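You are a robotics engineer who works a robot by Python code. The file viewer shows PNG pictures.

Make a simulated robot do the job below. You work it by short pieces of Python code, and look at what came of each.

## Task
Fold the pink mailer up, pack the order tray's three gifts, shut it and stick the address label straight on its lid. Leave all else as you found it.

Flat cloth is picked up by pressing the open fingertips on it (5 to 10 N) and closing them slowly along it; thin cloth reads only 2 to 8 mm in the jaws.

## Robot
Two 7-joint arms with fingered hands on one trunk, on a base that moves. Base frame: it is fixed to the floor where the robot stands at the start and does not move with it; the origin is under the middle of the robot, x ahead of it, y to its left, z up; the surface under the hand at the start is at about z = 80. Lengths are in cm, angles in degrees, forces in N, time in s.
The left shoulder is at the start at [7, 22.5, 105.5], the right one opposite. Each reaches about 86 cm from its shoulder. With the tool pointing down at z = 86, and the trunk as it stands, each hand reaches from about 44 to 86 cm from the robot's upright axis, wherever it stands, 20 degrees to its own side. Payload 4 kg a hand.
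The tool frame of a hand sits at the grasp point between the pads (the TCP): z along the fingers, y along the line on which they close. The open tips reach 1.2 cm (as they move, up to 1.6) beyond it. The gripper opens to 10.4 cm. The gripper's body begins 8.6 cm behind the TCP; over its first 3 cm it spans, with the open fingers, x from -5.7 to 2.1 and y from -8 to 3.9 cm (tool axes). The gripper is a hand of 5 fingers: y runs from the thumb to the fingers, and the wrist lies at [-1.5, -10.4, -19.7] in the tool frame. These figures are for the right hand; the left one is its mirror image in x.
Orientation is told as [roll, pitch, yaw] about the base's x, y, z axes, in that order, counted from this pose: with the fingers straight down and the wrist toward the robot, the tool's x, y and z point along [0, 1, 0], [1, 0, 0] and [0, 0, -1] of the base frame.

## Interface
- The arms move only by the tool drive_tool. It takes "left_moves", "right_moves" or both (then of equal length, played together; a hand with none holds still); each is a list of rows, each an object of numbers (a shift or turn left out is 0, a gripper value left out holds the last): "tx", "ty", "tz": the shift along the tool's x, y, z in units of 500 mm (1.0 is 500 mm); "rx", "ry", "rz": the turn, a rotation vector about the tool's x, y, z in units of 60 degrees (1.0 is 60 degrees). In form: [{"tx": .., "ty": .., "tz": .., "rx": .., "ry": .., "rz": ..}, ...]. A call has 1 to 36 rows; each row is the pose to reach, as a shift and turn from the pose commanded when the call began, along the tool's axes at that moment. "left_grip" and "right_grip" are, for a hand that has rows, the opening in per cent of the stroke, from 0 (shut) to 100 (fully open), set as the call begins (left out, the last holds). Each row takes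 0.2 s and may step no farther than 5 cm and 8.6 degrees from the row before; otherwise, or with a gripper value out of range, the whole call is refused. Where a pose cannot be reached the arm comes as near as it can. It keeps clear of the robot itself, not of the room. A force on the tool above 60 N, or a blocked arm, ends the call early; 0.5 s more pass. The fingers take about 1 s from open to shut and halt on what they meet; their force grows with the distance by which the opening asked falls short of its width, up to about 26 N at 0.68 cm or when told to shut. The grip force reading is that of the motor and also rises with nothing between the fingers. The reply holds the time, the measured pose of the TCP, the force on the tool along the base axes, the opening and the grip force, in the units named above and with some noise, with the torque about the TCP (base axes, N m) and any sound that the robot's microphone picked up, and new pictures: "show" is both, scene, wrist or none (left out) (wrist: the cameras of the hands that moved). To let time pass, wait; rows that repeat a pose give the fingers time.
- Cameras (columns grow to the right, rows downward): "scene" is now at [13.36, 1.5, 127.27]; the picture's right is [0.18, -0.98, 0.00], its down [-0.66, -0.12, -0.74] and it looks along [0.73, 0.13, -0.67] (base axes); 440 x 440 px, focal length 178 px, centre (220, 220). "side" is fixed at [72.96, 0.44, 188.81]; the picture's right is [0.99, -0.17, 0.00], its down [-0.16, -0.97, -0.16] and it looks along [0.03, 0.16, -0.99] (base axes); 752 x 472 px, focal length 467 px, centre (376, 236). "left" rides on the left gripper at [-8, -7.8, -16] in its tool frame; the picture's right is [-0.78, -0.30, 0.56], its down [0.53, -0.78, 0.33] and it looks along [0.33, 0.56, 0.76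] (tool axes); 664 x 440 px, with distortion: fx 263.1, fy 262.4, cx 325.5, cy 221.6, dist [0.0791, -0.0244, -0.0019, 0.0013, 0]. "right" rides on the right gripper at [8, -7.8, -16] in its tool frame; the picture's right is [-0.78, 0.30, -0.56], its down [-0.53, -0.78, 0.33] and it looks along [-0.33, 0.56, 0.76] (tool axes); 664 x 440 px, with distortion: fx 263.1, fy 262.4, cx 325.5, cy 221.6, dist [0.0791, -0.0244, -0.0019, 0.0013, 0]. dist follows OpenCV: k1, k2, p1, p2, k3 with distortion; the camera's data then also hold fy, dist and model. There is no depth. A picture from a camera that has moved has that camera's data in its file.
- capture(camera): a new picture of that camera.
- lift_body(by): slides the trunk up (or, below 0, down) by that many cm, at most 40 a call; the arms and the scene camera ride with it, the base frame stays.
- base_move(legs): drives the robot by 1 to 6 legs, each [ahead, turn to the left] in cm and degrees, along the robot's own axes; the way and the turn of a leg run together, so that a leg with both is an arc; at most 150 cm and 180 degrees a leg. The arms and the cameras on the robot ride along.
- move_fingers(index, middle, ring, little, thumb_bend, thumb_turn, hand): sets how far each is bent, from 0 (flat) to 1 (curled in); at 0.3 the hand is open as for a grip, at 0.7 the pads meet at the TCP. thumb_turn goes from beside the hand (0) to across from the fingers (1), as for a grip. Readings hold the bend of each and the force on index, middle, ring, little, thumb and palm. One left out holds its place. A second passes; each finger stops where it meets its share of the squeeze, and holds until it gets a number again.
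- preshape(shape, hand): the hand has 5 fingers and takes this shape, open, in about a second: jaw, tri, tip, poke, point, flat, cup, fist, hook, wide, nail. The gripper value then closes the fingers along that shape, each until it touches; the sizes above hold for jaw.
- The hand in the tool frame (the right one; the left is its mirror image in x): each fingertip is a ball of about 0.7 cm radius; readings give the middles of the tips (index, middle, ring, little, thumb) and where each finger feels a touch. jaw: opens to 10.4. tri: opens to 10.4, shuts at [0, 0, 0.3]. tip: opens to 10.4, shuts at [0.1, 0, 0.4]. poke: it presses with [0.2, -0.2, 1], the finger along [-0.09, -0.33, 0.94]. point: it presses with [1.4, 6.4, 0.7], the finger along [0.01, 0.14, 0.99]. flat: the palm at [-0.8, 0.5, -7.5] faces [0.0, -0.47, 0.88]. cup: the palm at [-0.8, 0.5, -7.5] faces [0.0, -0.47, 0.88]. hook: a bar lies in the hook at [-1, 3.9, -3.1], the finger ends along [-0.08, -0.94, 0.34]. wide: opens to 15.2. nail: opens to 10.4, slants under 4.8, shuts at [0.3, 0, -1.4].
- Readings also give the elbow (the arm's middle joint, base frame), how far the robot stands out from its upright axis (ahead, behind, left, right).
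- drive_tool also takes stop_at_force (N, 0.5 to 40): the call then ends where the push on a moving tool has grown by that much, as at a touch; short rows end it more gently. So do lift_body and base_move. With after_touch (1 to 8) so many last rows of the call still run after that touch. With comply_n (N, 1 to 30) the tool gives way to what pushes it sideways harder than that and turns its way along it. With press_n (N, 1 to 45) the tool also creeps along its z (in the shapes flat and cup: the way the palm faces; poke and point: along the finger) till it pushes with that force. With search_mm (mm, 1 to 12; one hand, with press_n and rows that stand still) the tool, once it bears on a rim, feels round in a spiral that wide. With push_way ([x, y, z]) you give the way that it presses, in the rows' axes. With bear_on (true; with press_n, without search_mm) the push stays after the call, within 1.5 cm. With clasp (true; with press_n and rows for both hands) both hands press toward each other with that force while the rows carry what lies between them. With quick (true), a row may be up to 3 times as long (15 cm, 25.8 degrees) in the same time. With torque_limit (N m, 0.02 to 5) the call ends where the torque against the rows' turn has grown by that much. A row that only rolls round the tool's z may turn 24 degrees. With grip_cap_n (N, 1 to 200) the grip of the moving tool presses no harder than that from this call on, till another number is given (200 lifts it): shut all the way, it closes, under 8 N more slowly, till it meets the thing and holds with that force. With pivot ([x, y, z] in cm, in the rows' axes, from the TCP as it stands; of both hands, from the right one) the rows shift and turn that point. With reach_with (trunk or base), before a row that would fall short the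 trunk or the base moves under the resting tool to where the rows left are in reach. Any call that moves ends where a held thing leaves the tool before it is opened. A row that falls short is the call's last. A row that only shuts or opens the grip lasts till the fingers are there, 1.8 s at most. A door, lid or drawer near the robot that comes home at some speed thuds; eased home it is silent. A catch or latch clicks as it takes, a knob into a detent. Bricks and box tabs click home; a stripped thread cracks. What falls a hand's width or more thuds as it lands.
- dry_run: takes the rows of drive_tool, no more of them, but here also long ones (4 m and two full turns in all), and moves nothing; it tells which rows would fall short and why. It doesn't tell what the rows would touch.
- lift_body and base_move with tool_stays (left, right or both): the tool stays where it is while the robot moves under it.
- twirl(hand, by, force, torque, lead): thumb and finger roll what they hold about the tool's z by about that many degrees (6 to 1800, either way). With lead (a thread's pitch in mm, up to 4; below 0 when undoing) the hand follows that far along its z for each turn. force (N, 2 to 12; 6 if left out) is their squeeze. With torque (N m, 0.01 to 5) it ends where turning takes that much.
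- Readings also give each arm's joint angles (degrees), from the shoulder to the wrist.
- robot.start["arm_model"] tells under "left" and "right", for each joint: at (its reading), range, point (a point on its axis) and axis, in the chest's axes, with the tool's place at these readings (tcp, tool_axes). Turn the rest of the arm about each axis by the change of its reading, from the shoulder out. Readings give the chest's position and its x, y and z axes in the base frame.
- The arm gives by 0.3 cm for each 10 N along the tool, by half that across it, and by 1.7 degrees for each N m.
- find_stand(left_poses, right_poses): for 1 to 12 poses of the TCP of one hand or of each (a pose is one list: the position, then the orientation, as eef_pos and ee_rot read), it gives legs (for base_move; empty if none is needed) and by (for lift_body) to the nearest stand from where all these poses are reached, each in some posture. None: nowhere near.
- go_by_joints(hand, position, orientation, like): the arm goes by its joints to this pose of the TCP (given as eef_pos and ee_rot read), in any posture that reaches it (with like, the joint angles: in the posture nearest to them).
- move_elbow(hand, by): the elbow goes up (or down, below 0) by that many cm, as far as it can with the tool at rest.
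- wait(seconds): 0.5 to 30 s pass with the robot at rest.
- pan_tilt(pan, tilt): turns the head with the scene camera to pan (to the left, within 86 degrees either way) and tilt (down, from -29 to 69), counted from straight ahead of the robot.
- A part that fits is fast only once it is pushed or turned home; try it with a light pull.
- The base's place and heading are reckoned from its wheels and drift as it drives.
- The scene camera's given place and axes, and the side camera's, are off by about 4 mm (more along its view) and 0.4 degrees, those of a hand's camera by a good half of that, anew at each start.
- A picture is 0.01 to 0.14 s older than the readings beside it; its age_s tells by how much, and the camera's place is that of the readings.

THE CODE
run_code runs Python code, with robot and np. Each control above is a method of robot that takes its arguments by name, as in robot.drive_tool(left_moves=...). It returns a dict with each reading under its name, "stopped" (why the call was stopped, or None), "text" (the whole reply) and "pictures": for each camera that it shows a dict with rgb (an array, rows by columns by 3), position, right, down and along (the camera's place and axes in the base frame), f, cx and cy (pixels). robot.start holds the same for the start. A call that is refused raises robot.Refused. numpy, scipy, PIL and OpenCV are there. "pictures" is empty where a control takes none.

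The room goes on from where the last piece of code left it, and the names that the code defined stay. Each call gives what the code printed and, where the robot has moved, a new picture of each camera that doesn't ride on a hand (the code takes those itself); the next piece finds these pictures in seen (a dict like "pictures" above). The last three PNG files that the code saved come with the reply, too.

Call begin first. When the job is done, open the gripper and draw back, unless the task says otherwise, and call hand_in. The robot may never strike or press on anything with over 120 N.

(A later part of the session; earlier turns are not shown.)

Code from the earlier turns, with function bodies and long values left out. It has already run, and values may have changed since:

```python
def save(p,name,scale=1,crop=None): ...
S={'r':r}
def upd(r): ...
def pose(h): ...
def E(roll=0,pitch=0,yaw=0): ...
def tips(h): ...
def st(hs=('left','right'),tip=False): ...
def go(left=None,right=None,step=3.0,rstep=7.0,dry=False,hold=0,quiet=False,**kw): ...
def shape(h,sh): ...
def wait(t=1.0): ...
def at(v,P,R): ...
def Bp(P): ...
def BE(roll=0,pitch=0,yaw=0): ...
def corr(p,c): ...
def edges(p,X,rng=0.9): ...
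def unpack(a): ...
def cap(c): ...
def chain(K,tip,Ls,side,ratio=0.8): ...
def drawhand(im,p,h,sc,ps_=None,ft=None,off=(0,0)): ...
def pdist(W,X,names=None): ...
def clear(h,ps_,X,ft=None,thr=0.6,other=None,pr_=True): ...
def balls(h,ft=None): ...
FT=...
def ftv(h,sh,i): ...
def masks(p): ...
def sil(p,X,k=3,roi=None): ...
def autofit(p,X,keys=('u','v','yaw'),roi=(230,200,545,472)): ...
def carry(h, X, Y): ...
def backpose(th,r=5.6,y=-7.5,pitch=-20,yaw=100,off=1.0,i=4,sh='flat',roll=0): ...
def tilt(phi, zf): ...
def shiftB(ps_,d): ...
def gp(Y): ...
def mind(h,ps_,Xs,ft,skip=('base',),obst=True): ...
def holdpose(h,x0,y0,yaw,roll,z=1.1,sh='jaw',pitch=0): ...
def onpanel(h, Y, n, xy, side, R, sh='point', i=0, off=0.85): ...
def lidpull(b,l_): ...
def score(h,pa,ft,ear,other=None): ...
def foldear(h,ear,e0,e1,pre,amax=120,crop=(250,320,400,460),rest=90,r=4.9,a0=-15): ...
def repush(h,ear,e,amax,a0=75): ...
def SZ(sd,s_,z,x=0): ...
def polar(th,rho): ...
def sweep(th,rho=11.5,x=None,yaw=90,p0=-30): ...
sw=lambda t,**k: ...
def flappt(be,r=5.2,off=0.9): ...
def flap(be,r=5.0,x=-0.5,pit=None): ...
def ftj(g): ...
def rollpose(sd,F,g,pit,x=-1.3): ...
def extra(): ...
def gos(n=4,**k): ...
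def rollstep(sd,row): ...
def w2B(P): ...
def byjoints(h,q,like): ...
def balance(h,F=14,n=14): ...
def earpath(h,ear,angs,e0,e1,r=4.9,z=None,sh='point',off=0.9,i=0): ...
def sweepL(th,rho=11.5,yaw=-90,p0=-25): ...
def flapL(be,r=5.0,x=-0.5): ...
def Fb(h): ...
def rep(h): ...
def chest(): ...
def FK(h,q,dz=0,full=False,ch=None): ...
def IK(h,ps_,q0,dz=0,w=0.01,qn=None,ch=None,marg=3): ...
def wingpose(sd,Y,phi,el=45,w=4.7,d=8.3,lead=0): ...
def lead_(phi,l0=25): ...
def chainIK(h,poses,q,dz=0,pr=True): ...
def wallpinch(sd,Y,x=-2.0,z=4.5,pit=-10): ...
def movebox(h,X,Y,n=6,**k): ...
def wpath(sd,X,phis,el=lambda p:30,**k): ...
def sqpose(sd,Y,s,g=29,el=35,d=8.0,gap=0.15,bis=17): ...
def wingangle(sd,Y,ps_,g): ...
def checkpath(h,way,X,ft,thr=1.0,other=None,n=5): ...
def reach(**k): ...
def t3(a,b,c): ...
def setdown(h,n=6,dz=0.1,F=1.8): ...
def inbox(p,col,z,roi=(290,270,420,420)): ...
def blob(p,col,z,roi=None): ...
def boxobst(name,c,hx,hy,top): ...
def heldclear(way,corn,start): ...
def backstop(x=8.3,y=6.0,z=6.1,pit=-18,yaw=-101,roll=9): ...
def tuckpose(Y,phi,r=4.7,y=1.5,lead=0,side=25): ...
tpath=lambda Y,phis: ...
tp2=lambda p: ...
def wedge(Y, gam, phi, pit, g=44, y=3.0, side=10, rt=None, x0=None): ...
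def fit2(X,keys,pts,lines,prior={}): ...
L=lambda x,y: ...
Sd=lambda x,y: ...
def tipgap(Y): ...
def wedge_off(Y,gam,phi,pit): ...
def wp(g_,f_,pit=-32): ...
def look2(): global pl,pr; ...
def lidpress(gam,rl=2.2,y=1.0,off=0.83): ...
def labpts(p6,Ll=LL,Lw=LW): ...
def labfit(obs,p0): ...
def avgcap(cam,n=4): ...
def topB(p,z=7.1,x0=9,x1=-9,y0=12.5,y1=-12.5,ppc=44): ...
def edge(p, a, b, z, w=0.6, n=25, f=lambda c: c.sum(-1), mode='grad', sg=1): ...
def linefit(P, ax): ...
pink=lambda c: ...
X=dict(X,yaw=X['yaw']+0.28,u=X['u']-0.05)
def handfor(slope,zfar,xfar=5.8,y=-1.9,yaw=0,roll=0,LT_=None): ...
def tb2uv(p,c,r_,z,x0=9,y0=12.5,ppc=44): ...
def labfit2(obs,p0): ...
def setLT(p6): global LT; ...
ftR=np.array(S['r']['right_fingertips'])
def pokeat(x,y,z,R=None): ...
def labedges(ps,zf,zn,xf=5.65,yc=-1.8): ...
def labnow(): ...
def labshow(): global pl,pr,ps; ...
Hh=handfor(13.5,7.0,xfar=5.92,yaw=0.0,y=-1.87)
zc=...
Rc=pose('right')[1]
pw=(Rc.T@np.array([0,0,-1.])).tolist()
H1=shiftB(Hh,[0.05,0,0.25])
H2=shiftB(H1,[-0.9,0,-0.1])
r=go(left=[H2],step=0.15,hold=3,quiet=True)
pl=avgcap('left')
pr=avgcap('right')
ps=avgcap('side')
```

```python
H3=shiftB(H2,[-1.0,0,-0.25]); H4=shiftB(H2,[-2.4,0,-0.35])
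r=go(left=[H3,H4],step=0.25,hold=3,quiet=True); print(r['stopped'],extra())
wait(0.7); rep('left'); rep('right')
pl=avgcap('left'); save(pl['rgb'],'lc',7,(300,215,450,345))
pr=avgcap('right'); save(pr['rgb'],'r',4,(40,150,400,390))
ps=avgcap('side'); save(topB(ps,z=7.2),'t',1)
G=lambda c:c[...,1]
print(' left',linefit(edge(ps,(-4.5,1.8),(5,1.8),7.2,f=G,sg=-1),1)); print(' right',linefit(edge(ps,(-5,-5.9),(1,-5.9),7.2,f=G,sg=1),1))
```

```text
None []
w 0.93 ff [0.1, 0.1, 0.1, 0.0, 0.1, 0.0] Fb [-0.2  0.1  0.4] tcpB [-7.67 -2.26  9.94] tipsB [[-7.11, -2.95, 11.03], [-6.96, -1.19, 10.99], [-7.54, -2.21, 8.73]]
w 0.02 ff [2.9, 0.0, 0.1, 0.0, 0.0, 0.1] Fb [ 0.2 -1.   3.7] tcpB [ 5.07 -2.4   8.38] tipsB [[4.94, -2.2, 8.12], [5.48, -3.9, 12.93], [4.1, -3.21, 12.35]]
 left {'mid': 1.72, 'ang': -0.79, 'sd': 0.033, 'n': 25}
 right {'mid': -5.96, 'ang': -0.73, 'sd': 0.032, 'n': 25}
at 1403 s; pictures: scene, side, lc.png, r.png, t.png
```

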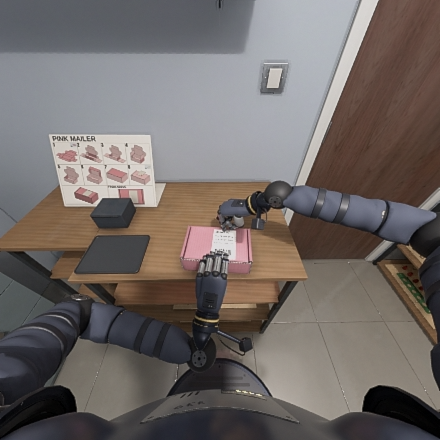

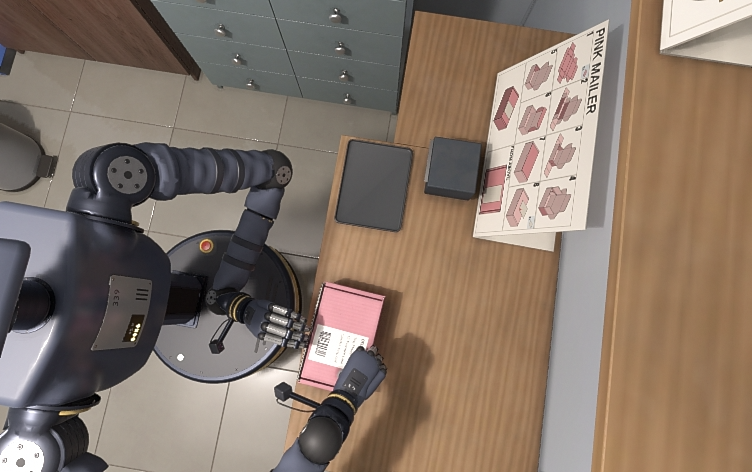

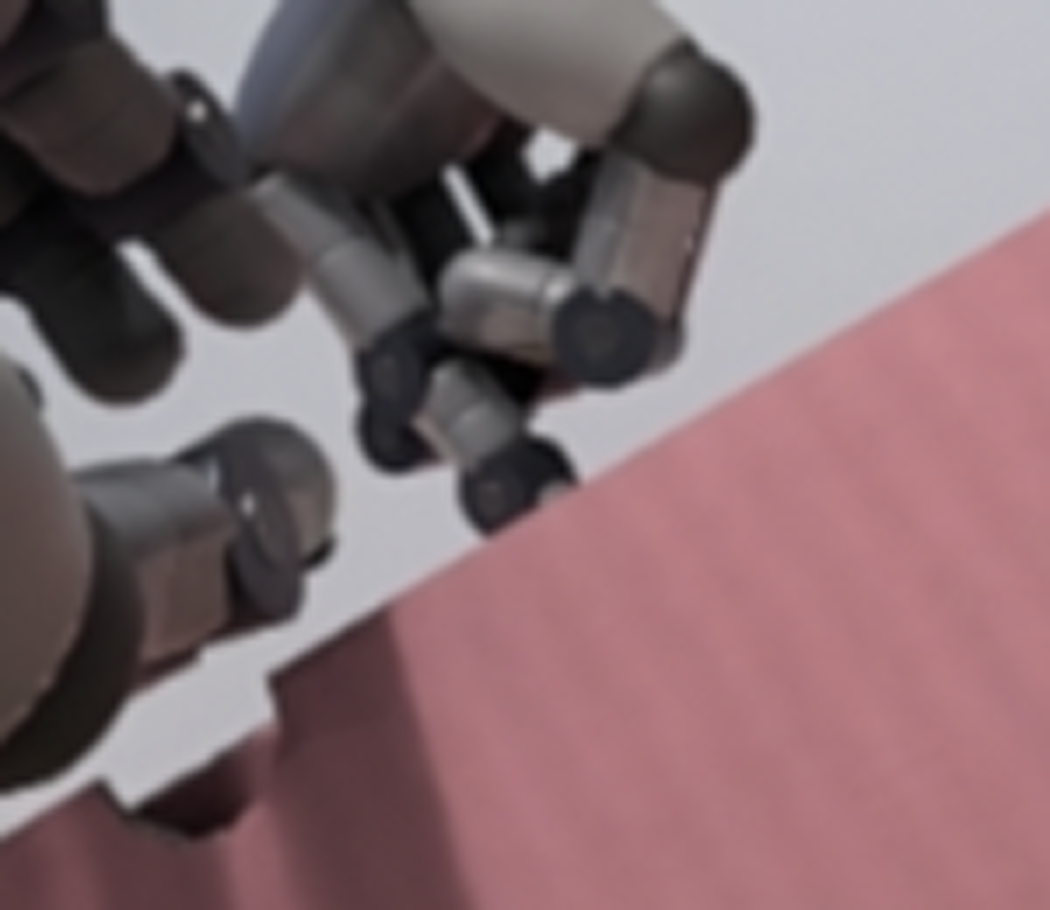

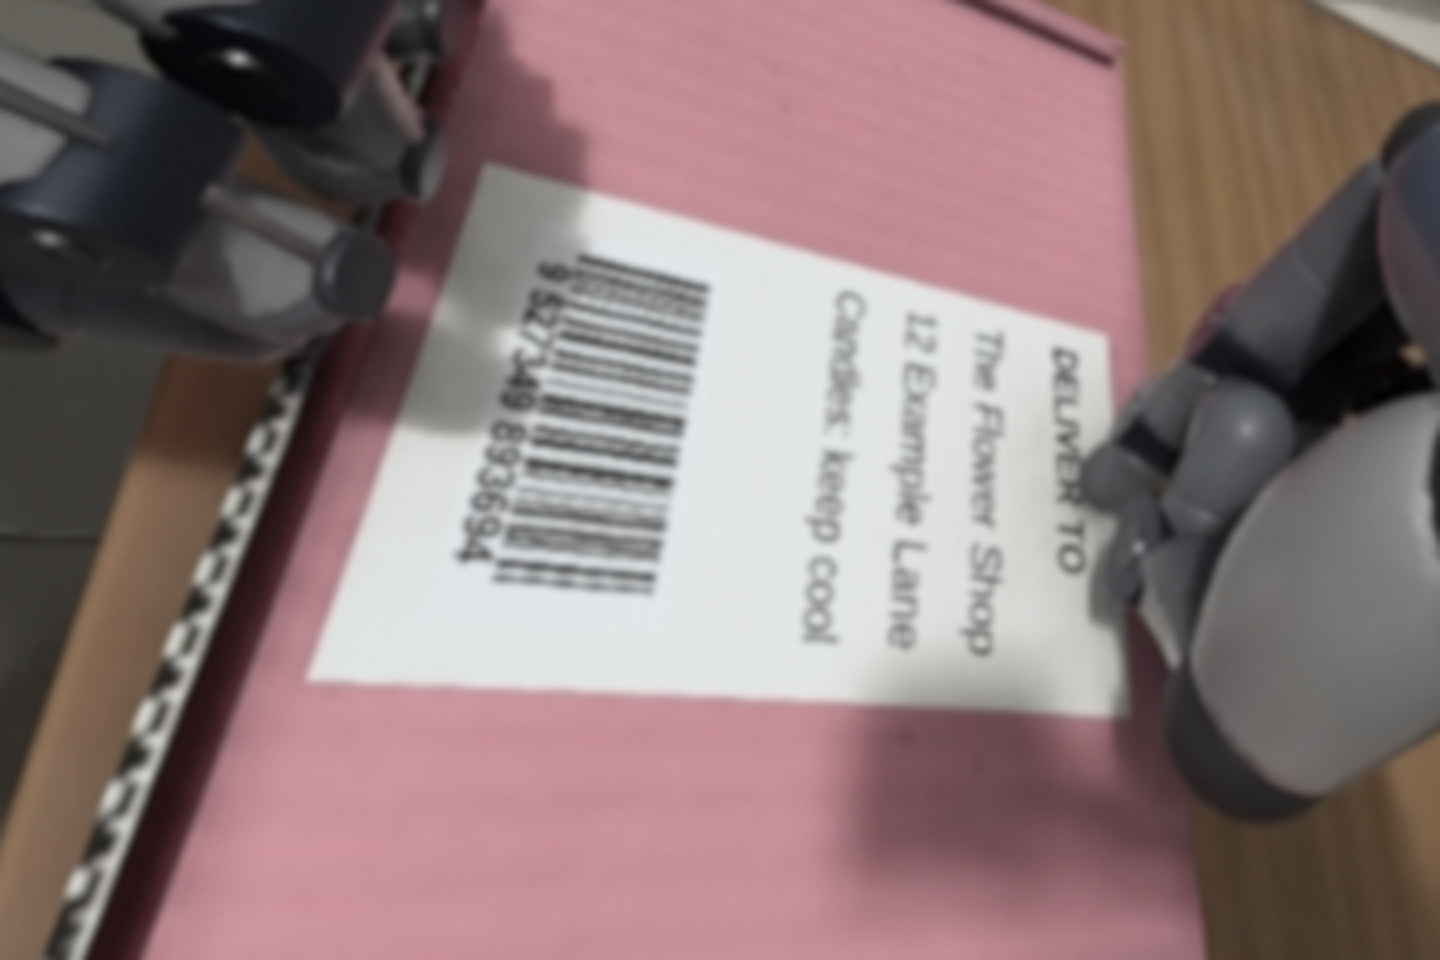

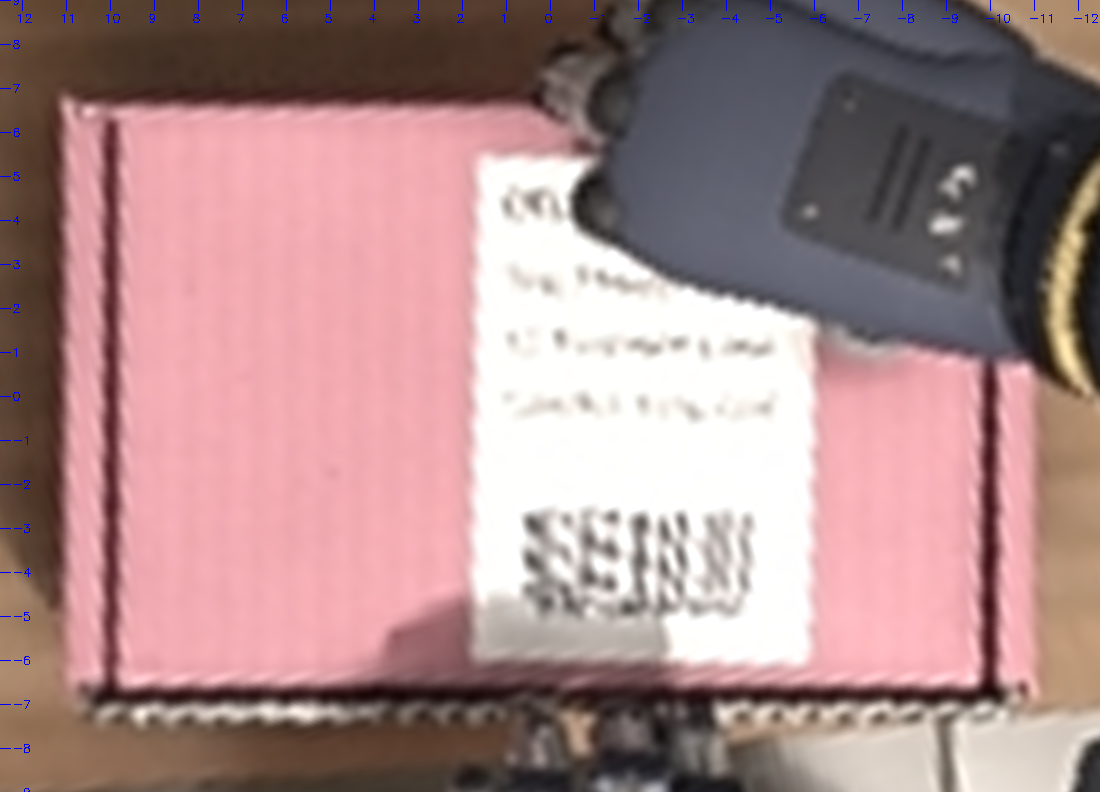

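```python
PL=pose('left')
wl=[shiftB(PL,[0,0,5]),(np.array([-8,12,18.]),E(0,-65,-5)),(np.array([-2,24,19.]),E(0,-35,-15))]
checkpath('left',wl,X,ftj(10),other=(pose('right'),ftR))
if reach(left=wl): r=go(left=wl,step=1.5,rstep=4,hold=1,quiet=True); print(r['stopped'])
pts=[(-0.1,-2.1),(3.9,-2.1),(-4.2,-2.1),(-4.8,0.6),(-0.1,0.6),(4.5,0.6),(4.5,-4.8),(-0.1,-4.8),(-4.8,-4.8)]
print(reach(right=[pokeat(x,y,8.0) for x,y in pts]))
def dab(x,y,F=8):
    r=go(right=[shiftB(pose('right'),[0,0,0.9]),pokeat(x,y,9.0),pokeat(x,y,8.3)],step=1.0,hold=1,quiet=True)
    pw=(pose('right')[1].T@np.array([0,0,-1.])).tolist()
    r=upd(robot.drive_tool(right_moves=[{}]*9,press_n=F,push_way=pw))
    print((x,y),r['stopped'],S['r']['right_finger forces'][0],Fb('right'),w2B(tips('right')[0]).round(2),extra())
for x,y in pts[:3]: dab(x,y)
r=go(right=[shiftB(pose('right'),[0,0,1.0]),pokeat(0,-9,12)],step=1.0,hold=2,quiet=True)
pr=avgcap('right'); save(pr['rgb'],'r',2)
ps=avgcap('side'); save(topB(ps,z=7.2),'t',1)
print(' left',linefit(edge(ps,(-4.5,1.8),(5,1.8),7.2,f=G,sg=-1),1)); print(' right',linefit(edge(ps,(-5,-5.9),(5,-5.9),7.2,f=G,sg=1),1))
```

```text
path left clear
left hand would fall short: row 8, 9, 10, 11, 12 (row 8: joint 4 at its end (1 is at the shoulder); short by 2.2 cm and 5.0 degrees; another posture of the arm reaches the last pose; with reach_with the robot looks for a place from which the rows are in reach)
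left fingertips at the last pose, as now bent (base frame): [[76.2, 15.9, 99.3], [77.1, 17.3, 99.2], [77.9, 18.8, 99.6], [78.3, 20.3, 100.7], [74.9, 17.5, 98.0]]
every row is in reach
right fingertips at the last pose, as now bent (base frame): [[58.2, -6.8, 87.9], [58.1, -8.6, 92.7], [58.9, -10.0, 93.6], [59.7, -11.0, 94.1], [57.1, -7.4, 92.2]]
True
(-0.1, -2.1) None 8.4 [ 1.5 -0.7  7.6] [ 0.03 -2.13  7.85] []
(3.9, -2.1) None 8.2 [-1.4 -0.2  8.1] [ 3.8  -2.22  8.11] []
(-4.2, -2.1) None 9.2 [ 0.1 -0.6  8.7] [-4.02 -1.99  7.71] []
 left {'mid': 1.72, 'ang': -0.72, 'sd': 0.034, 'n': 25}
 right {'mid': -5.98, 'ang': -0.83, 'sd': 0.036, 'n': 25}
at 1418 s; pictures: scene, side, r.png, t.png
```

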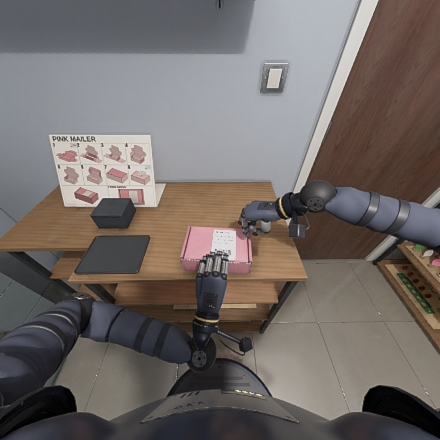

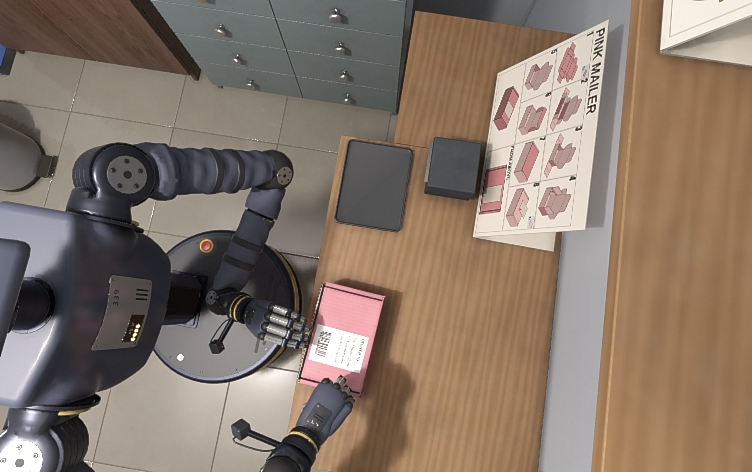

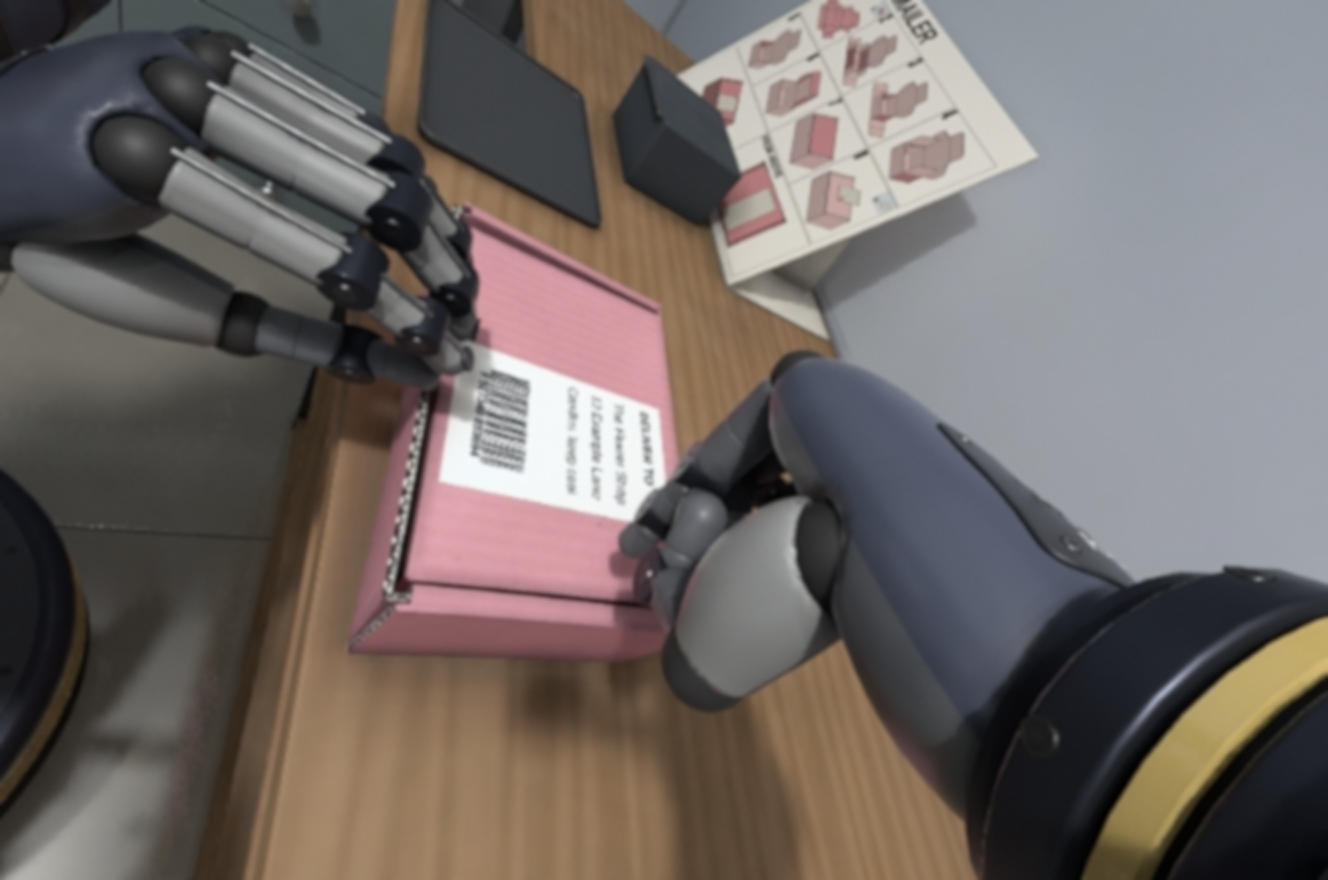

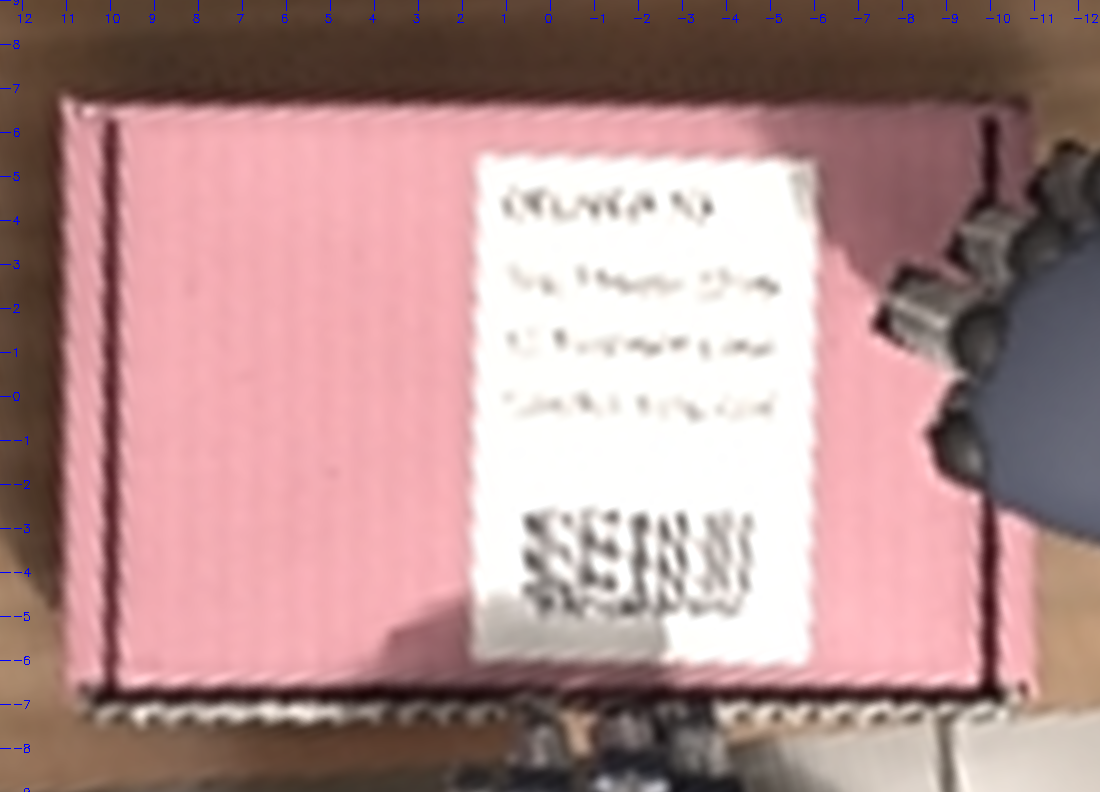

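```python
PL=pose('left')
wl=[shiftB(PL,[0,0,3]),(np.array([-7,3,14.]),PL[1]),(np.array([0,14,17.]),E(0,-65,-8)),(np.array([2,22,18.]),E(0,-35,-15))]
checkpath('left',wl,X,ftj(10),other=(pose('right'),ftR))
ok=reach(left=wl)
if ok:
    r=go(left=wl,step=1.5,rstep=4,hold=1); print(r['stopped'])
    for x,y in pts[3:]: dab(x,y)
    r=go(right=[shiftB(pose('right'),[0,0,1.0]),pokeat(0,-12,13)],step=1.0,hold=2,quiet=True)
    pr=avgcap('right'); save(pr['rgb'],'r',2)
    ps=avgcap('side'); save(topB(ps,z=7.2),'t',1)
    print(' left',linefit(edge(ps,(-4.5,1.8),(5,1.8),7.2,f=G,sg=-1),1)); print(' right',linefit(edge(ps,(-5,-5.9),(5,-5.9),7.2,f=G,sg=1),1))
```

```text
path left clear
every row is in reach
left fingertips at the last pose, as now bent (base frame): [[79.4, 12.7, 98.2], [80.3, 14.1, 98.2], [81.1, 15.6, 98.6], [81.4, 17.1, 99.7], [78.0, 14.3, 97.0]]
  > left joints allow a turn about the tool's z of: [20.0, -110.0]
left p [ 2.16 22.04 17.92] e [  0.2 -35.  -15.3] F [ 0.3 -0.5  0.4] w 0.93 gf 0.0 ff [0.0, 0.0, 0.1, 0.0, 0.0, 0.0] q [81, 74, -89, 129, 15, -42, 77] elb [-35.  54.  31.]
None
(-4.8, 0.6) None 7.5 [ 0.6 -1.1  8.3] [-4.46  0.52  7.84] []
(-0.1, 0.6) None 8.5 [-0.8 -0.2  8.6] [0.11 0.35 7.81] []
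(4.5, 0.6) None 8.9 [-0.4 -2.3  9.2] [4.52 0.55 8.01] []
(4.5, -4.8) None 8.0 [-0.4 -0.7  8.6] [ 4.64 -5.05  8.01] []
(-0.1, -4.8) None 7.0 [1.9 1.6 7.6] [-0.09 -5.    7.84] []
(-4.8, -4.8) None 8.5 [-1.2 -0.2  9.2] [-4.81 -5.01  7.77] []
 left {'mid': 1.72, 'ang': -0.79, 'sd': 0.03, 'n': 25}
 right {'mid': -5.99, 'ang': -0.86, 'sd': 0.033, 'n': 25}
at 1452 s; pictures: scene, side, r.png, t.png
```

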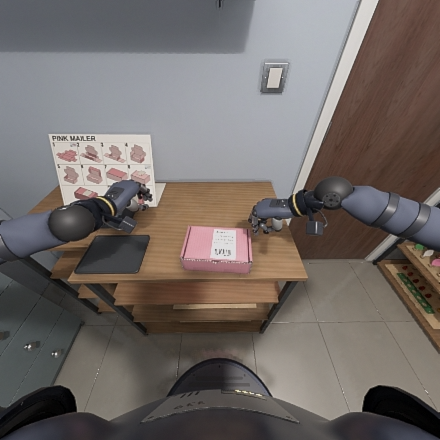

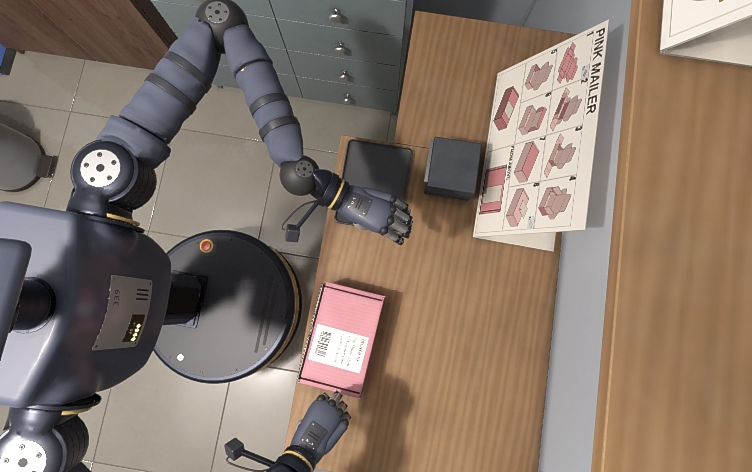

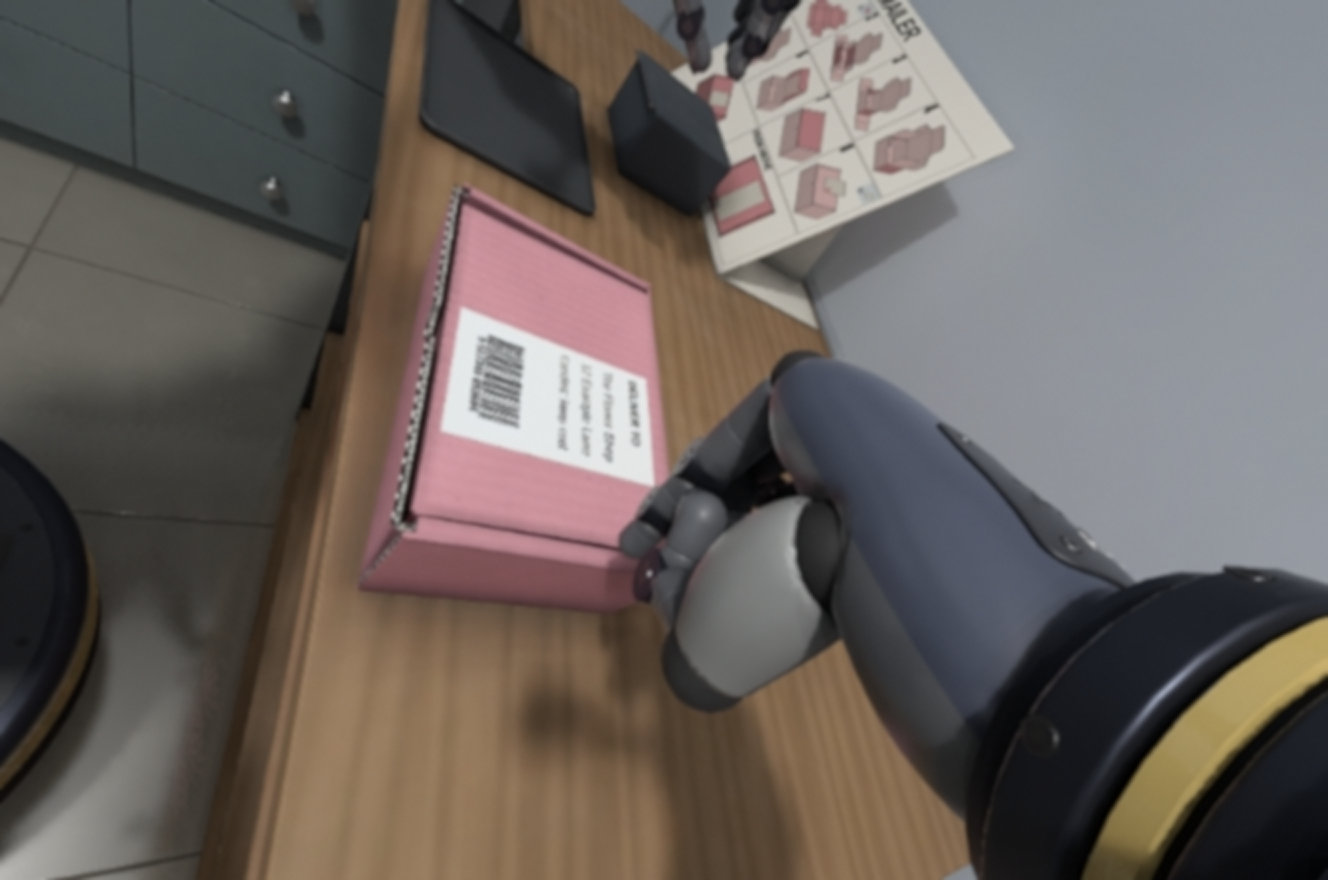

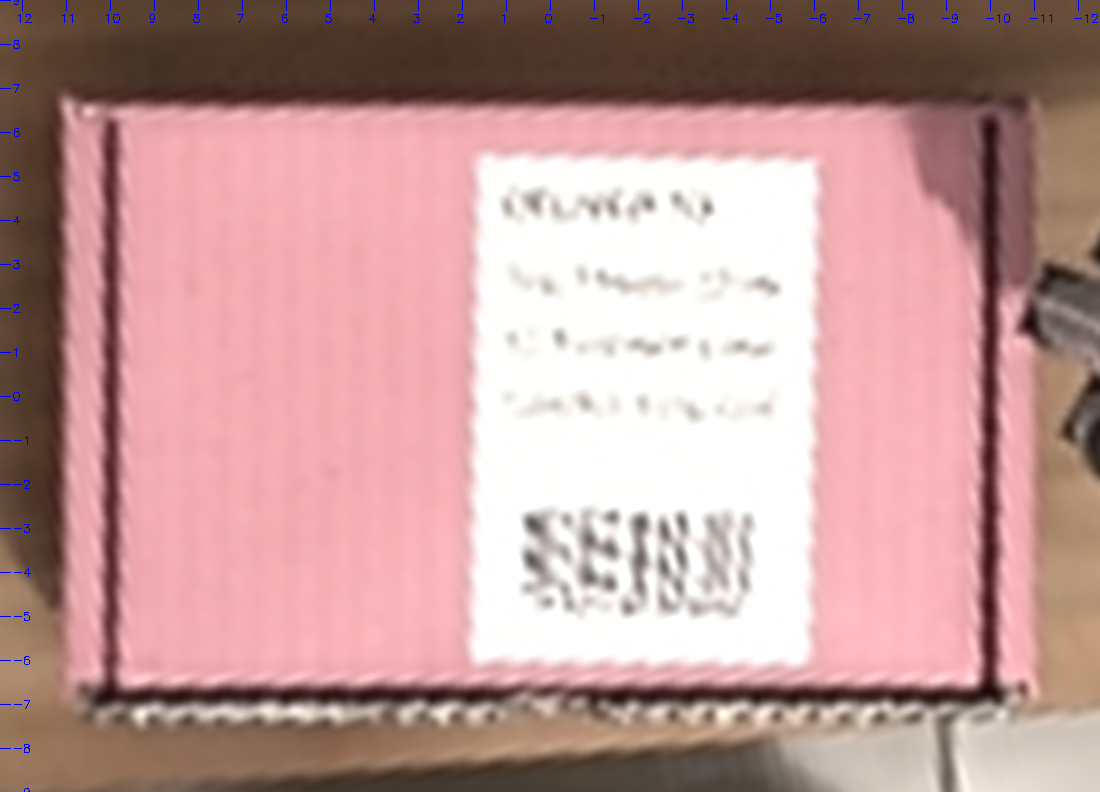

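```python
r=go(right=[pokeat(0,-13,17)],step=1.5,hold=1,quiet=True)
shape('right','flat'); wait(1.5)
ftF=np.array(S['r']['right_fingertips']); print(ftF)
Rf=BE(0,-5,75)
def flatat(x,y,z): 
    Q=Bp([x,y,0]); Q[2]=z; return at(ftF[1],Q,Rf)
Pf=flatat(-0.2,-1.6,8.0); print(w2B(Pf[0]+ftF@Rf.T).round(2))
way=[flatat(-0.2,-1.6,13),flatat(-0.2,-1.6,8.8)]
checkpath('right',way,X,ftF,thr=1.2,other=(pose('left'),ftj(10))); print(reach(right=way+[Pf]))
```

```text
[[ 1.22  9.7  -2.52]
 [-1.09 10.54 -1.86]
 [-3.28  9.66 -2.43]
 [-5.46  7.44 -3.62]
 [ 4.11  5.63 -4.74]]
[[-2.66 -1.87  8.58]
 [-0.2  -1.6   8.  ]
 [ 1.68 -3.06  8.49]
 [ 3.18 -5.86  9.48]
 [-6.55 -5.22 10.44]]
path right 
   1/1.0 lid:mid3+0.9
every row is in reach
right fingertips at the last pose, as now bent (base frame): [[61.1, -5.2, 88.5], [63.5, -5.9, 88.0], [64.6, -8.0, 88.4], [64.9, -11.2, 89.4], [56.2, -6.7, 90.4]]
True
at 1456 s; pictures: scene, side
```

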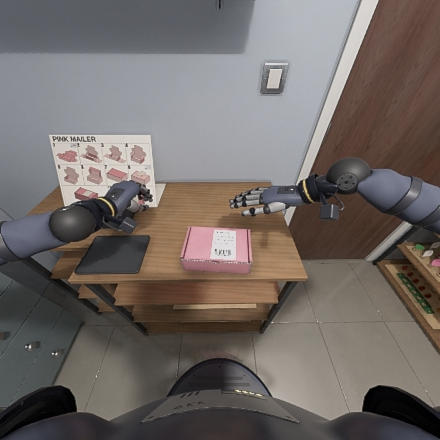

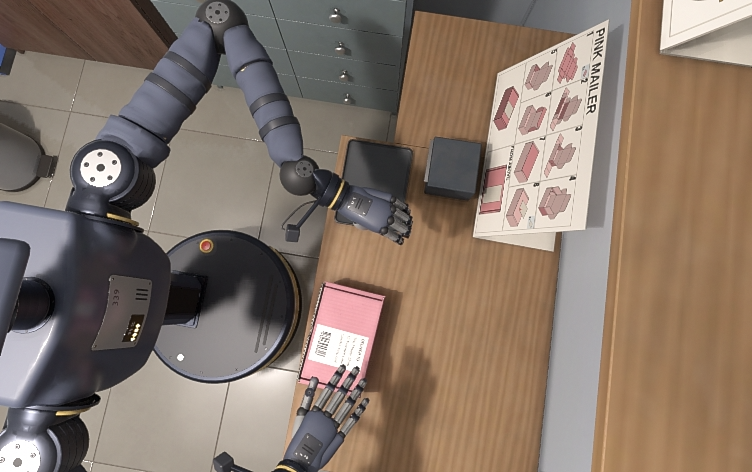

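```python
way=[flatat(-0.2,-1.9,13),flatat(-0.2,-1.9,8.3)]
r=go(right=way,step=1.2,rstep=4,hold=2,quiet=True)
pw=(pose('right')[1].T@np.array([0,0,-1.])).tolist()
r=upd(robot.drive_tool(right_moves=[{}]*10,press_n=6,push_way=pw)); print(r['stopped']); rep('right')
Rc=pose('right')[1]; d=Rc.T@(Bp([0,1,0])-Bp([0,0,0]))
rows=[dict(tx=float(d[0]*s/50),ty=float(d[1]*s/50),tz=float(d[2]*s/50)) for s in list(np.linspace(0.1,0.9,7))+[0.9,0.9]]
r=upd(robot.drive_tool(right_moves=rows,press_n=6,push_way=pw)); print(r['stopped'],extra()); rep('right')
r=go(right=[shiftB(pose('right'),[0,0,1.5]),flatat(0,-13,16)],step=1.0,hold=2,quiet=True)
ps=avgcap('side'); save(topB(ps,z=7.2),'t',1)
def meas(ps,dy=0,dx=0):
    print('gapL',linefit(edge(ps,(-5.5,9.98+dy),(5.5,9.98+dy),7.1,mode='val',sg=-1,w=0.8),1),'back',linefit(edge(ps,(6.6+dx,-7),(6.6+dx,9),7.1,f=pink),0))
    print('label left',linefit(edge(ps,(-4.5,1.72+dy),(5,1.72+dy),7.2,f=G,sg=-1,w=0.8),1),'right',linefit(edge(ps,(-5,-5.98+dy),(5,-5.98+dy),7.2,f=G,sg=1,w=0.8),1),'far',linefit(edge(ps,(5.5+dx,-5+dy),(5.5+dx,1+dy),7.3,f=G),0))
meas(ps,0.3)
```

```text
None
w 0.03 ff [0.0, 5.4, 0.4, 0.0, 0.1, 0.0] Fb [ 0.5 -1.4  5.6] tcpB [ -3.86 -11.84   4.41] tipsB [[-2.58, -2.46, 7.94], [-0.17, -1.92, 7.62], [-6.5, -5.84, 9.71]]
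None []
w 0.03 ff [0.1, 6.9, 0.1, 0.0, 0.0, 0.0] Fb [ 1.1 -2.3  5.8] tcpB [ -3.96 -10.95   4.56] tipsB [[-2.66, -1.61, 8.16], [-0.19, -1.33, 7.74], [-6.6, -4.98, 9.89]]
gapL {'mid': 10.07, 'ang': 0.04, 'sd': 0.014, 'n': 25} back {'mid': 6.61, 'ang': 0.02, 'sd': 0.017, 'n': 24}
label left {'mid': 1.8, 'ang': -0.86, 'sd': 0.03, 'n': 25} right {'mid': -5.91, 'ang': -1.1, 'sd': 0.032, 'n': 25} far {'mid': 5.43, 'ang': -0.75, 'sd': 0.033, 'n': 25}
at 1467 s; pictures: scene, side, t.png
```

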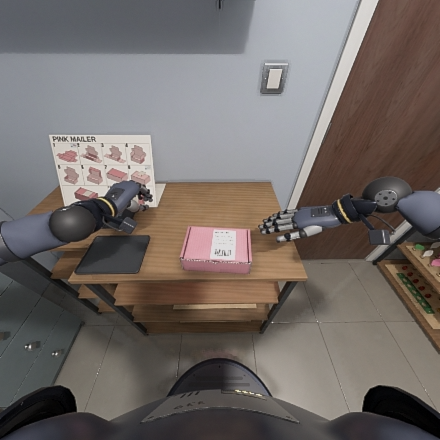

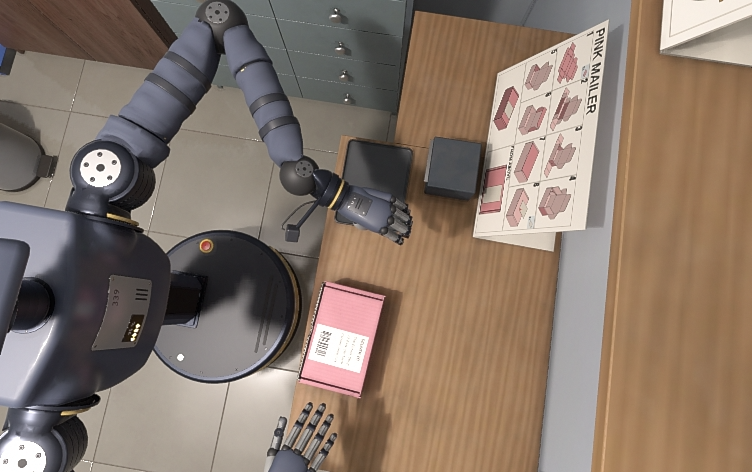

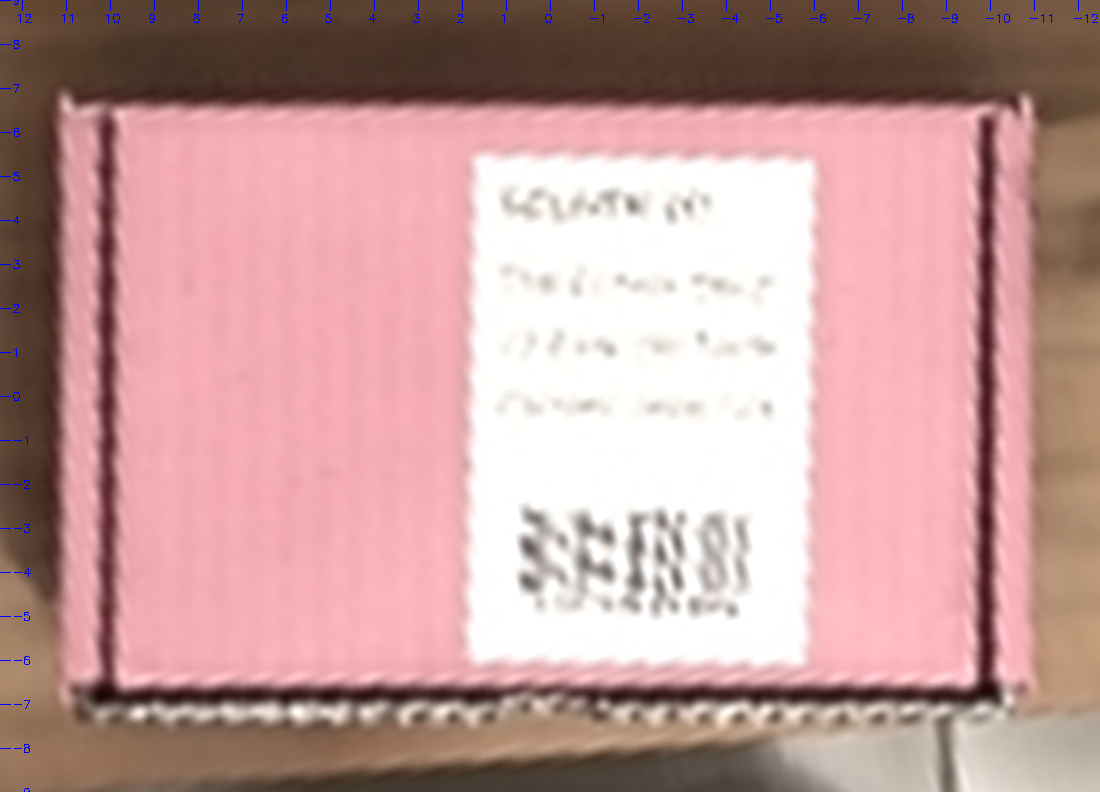

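```python
shape('right','jaw'); wait(1)
wr=[(np.array([2,-20,18.]),E(0,-15,45))]
checkpath('right',wr,X,FT['jaw'])
if reach(right=wr): go(right=wr,step=2,rstep=5,hold=2,right_grip=100,grip_cap_n=200)
wl=[(np.array([1,20,17.]),E(0,-30,-45))]
checkpath('left',wl,X,FT['jaw'])
if reach(left=wl): go(left=wl,step=2,rstep=5,hold=4,left_grip=100,grip_cap_n=200)
wait(8)
pl=avgcap('left'); pr=avgcap('right'); pc_=avgcap('scene')
save(pl['rgb'],'l',2); save(pr['rgb'],'r',2); save(pc_['rgb'],'sc',5,(40,120,310,300))
ps=avgcap('side'); meas(ps,0.1); st()
```

```text
path right clear
every row is in reach
right fingertips at the last pose, as now bent (base frame): [[70.1, -22.7, 99.2], [70.9, -24.2, 99.1], [71.6, -25.6, 99.5], [71.4, -27.5, 101.1], [60.1, -28.3, 96.2]]
  > right joints allow a turn about the tool's z of: [160.0, -170.0]
right p [  2.13 -19.78  17.98] e [ -0.2 -15.   45.5] F [ 0.7  0.5 -0.5] w 10.0 gf 0.1 ff [0.0, 0.0, 0.0, 0.0, 0.1, 0.1] q [83, 63, -78, 107, 91, -45, -3] elb [-31. -51.  31.]
path left clear
every row is in reach
left fingertips at the last pose, as now bent (base frame): [[77.1, 11.0, 97.2], [78.5, 11.8, 97.1], [80.0, 12.7, 97.5], [81.1, 13.7, 98.7], [76.6, 13.2, 96.1]]
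  > left joints allow a turn about the tool's z of: [0.0, 0.0]
left p [ 0.94 20.1  16.94] e [  0.1 -30.  -45. ] F [0.9 0.3 0.1] w 10.09 gf 0.1 ff [0.0, 0.1, 0.0, 0.0, 0.0, 0.1] q [106, 73, -115, 115, 102, -13, -13] elb [-36.  53.  35.]
gapL {'mid': 10.07, 'ang': 0.04, 'sd': 0.014, 'n': 25} back {'mid': 6.61, 'ang': 0.04, 'sd': 0.015, 'n': 24}
label left {'mid': 1.81, 'ang': -0.84, 'sd': 0.029, 'n': 25} right {'mid': -5.91, 'ang': -1.13, 'sd': 0.03, 'n': 25} far {'mid': 5.43, 'ang': -0.68, 'sd': 0.03, 'n': 25}
left p [ 0.92 20.11 16.94] e [  0.3 -30.  -45. ] F [-0.3  0.2  0.8] w 10.09 gf 0.1 ff [0.1, 0.1, 0.1, 0.0, 0.1, 0.0] q [106, 73, -115, 115, 102, -13, -13] elb [-36.  53.  35.]
right p [  2.13 -19.77  17.95] e [ -0.2 -15.   45.5] F [ 0.  -0.9 -0.2] w 10.0 gf 0.1 ff [0.1, 0.0, 0.1, 0.1, 0.1, 0.0] q [83, 63, -78, 107, 91, -45, -3] elb [-31. -51.  31.]
at 1481 s; pictures: scene, side, l.png, r.png, sc.png
```

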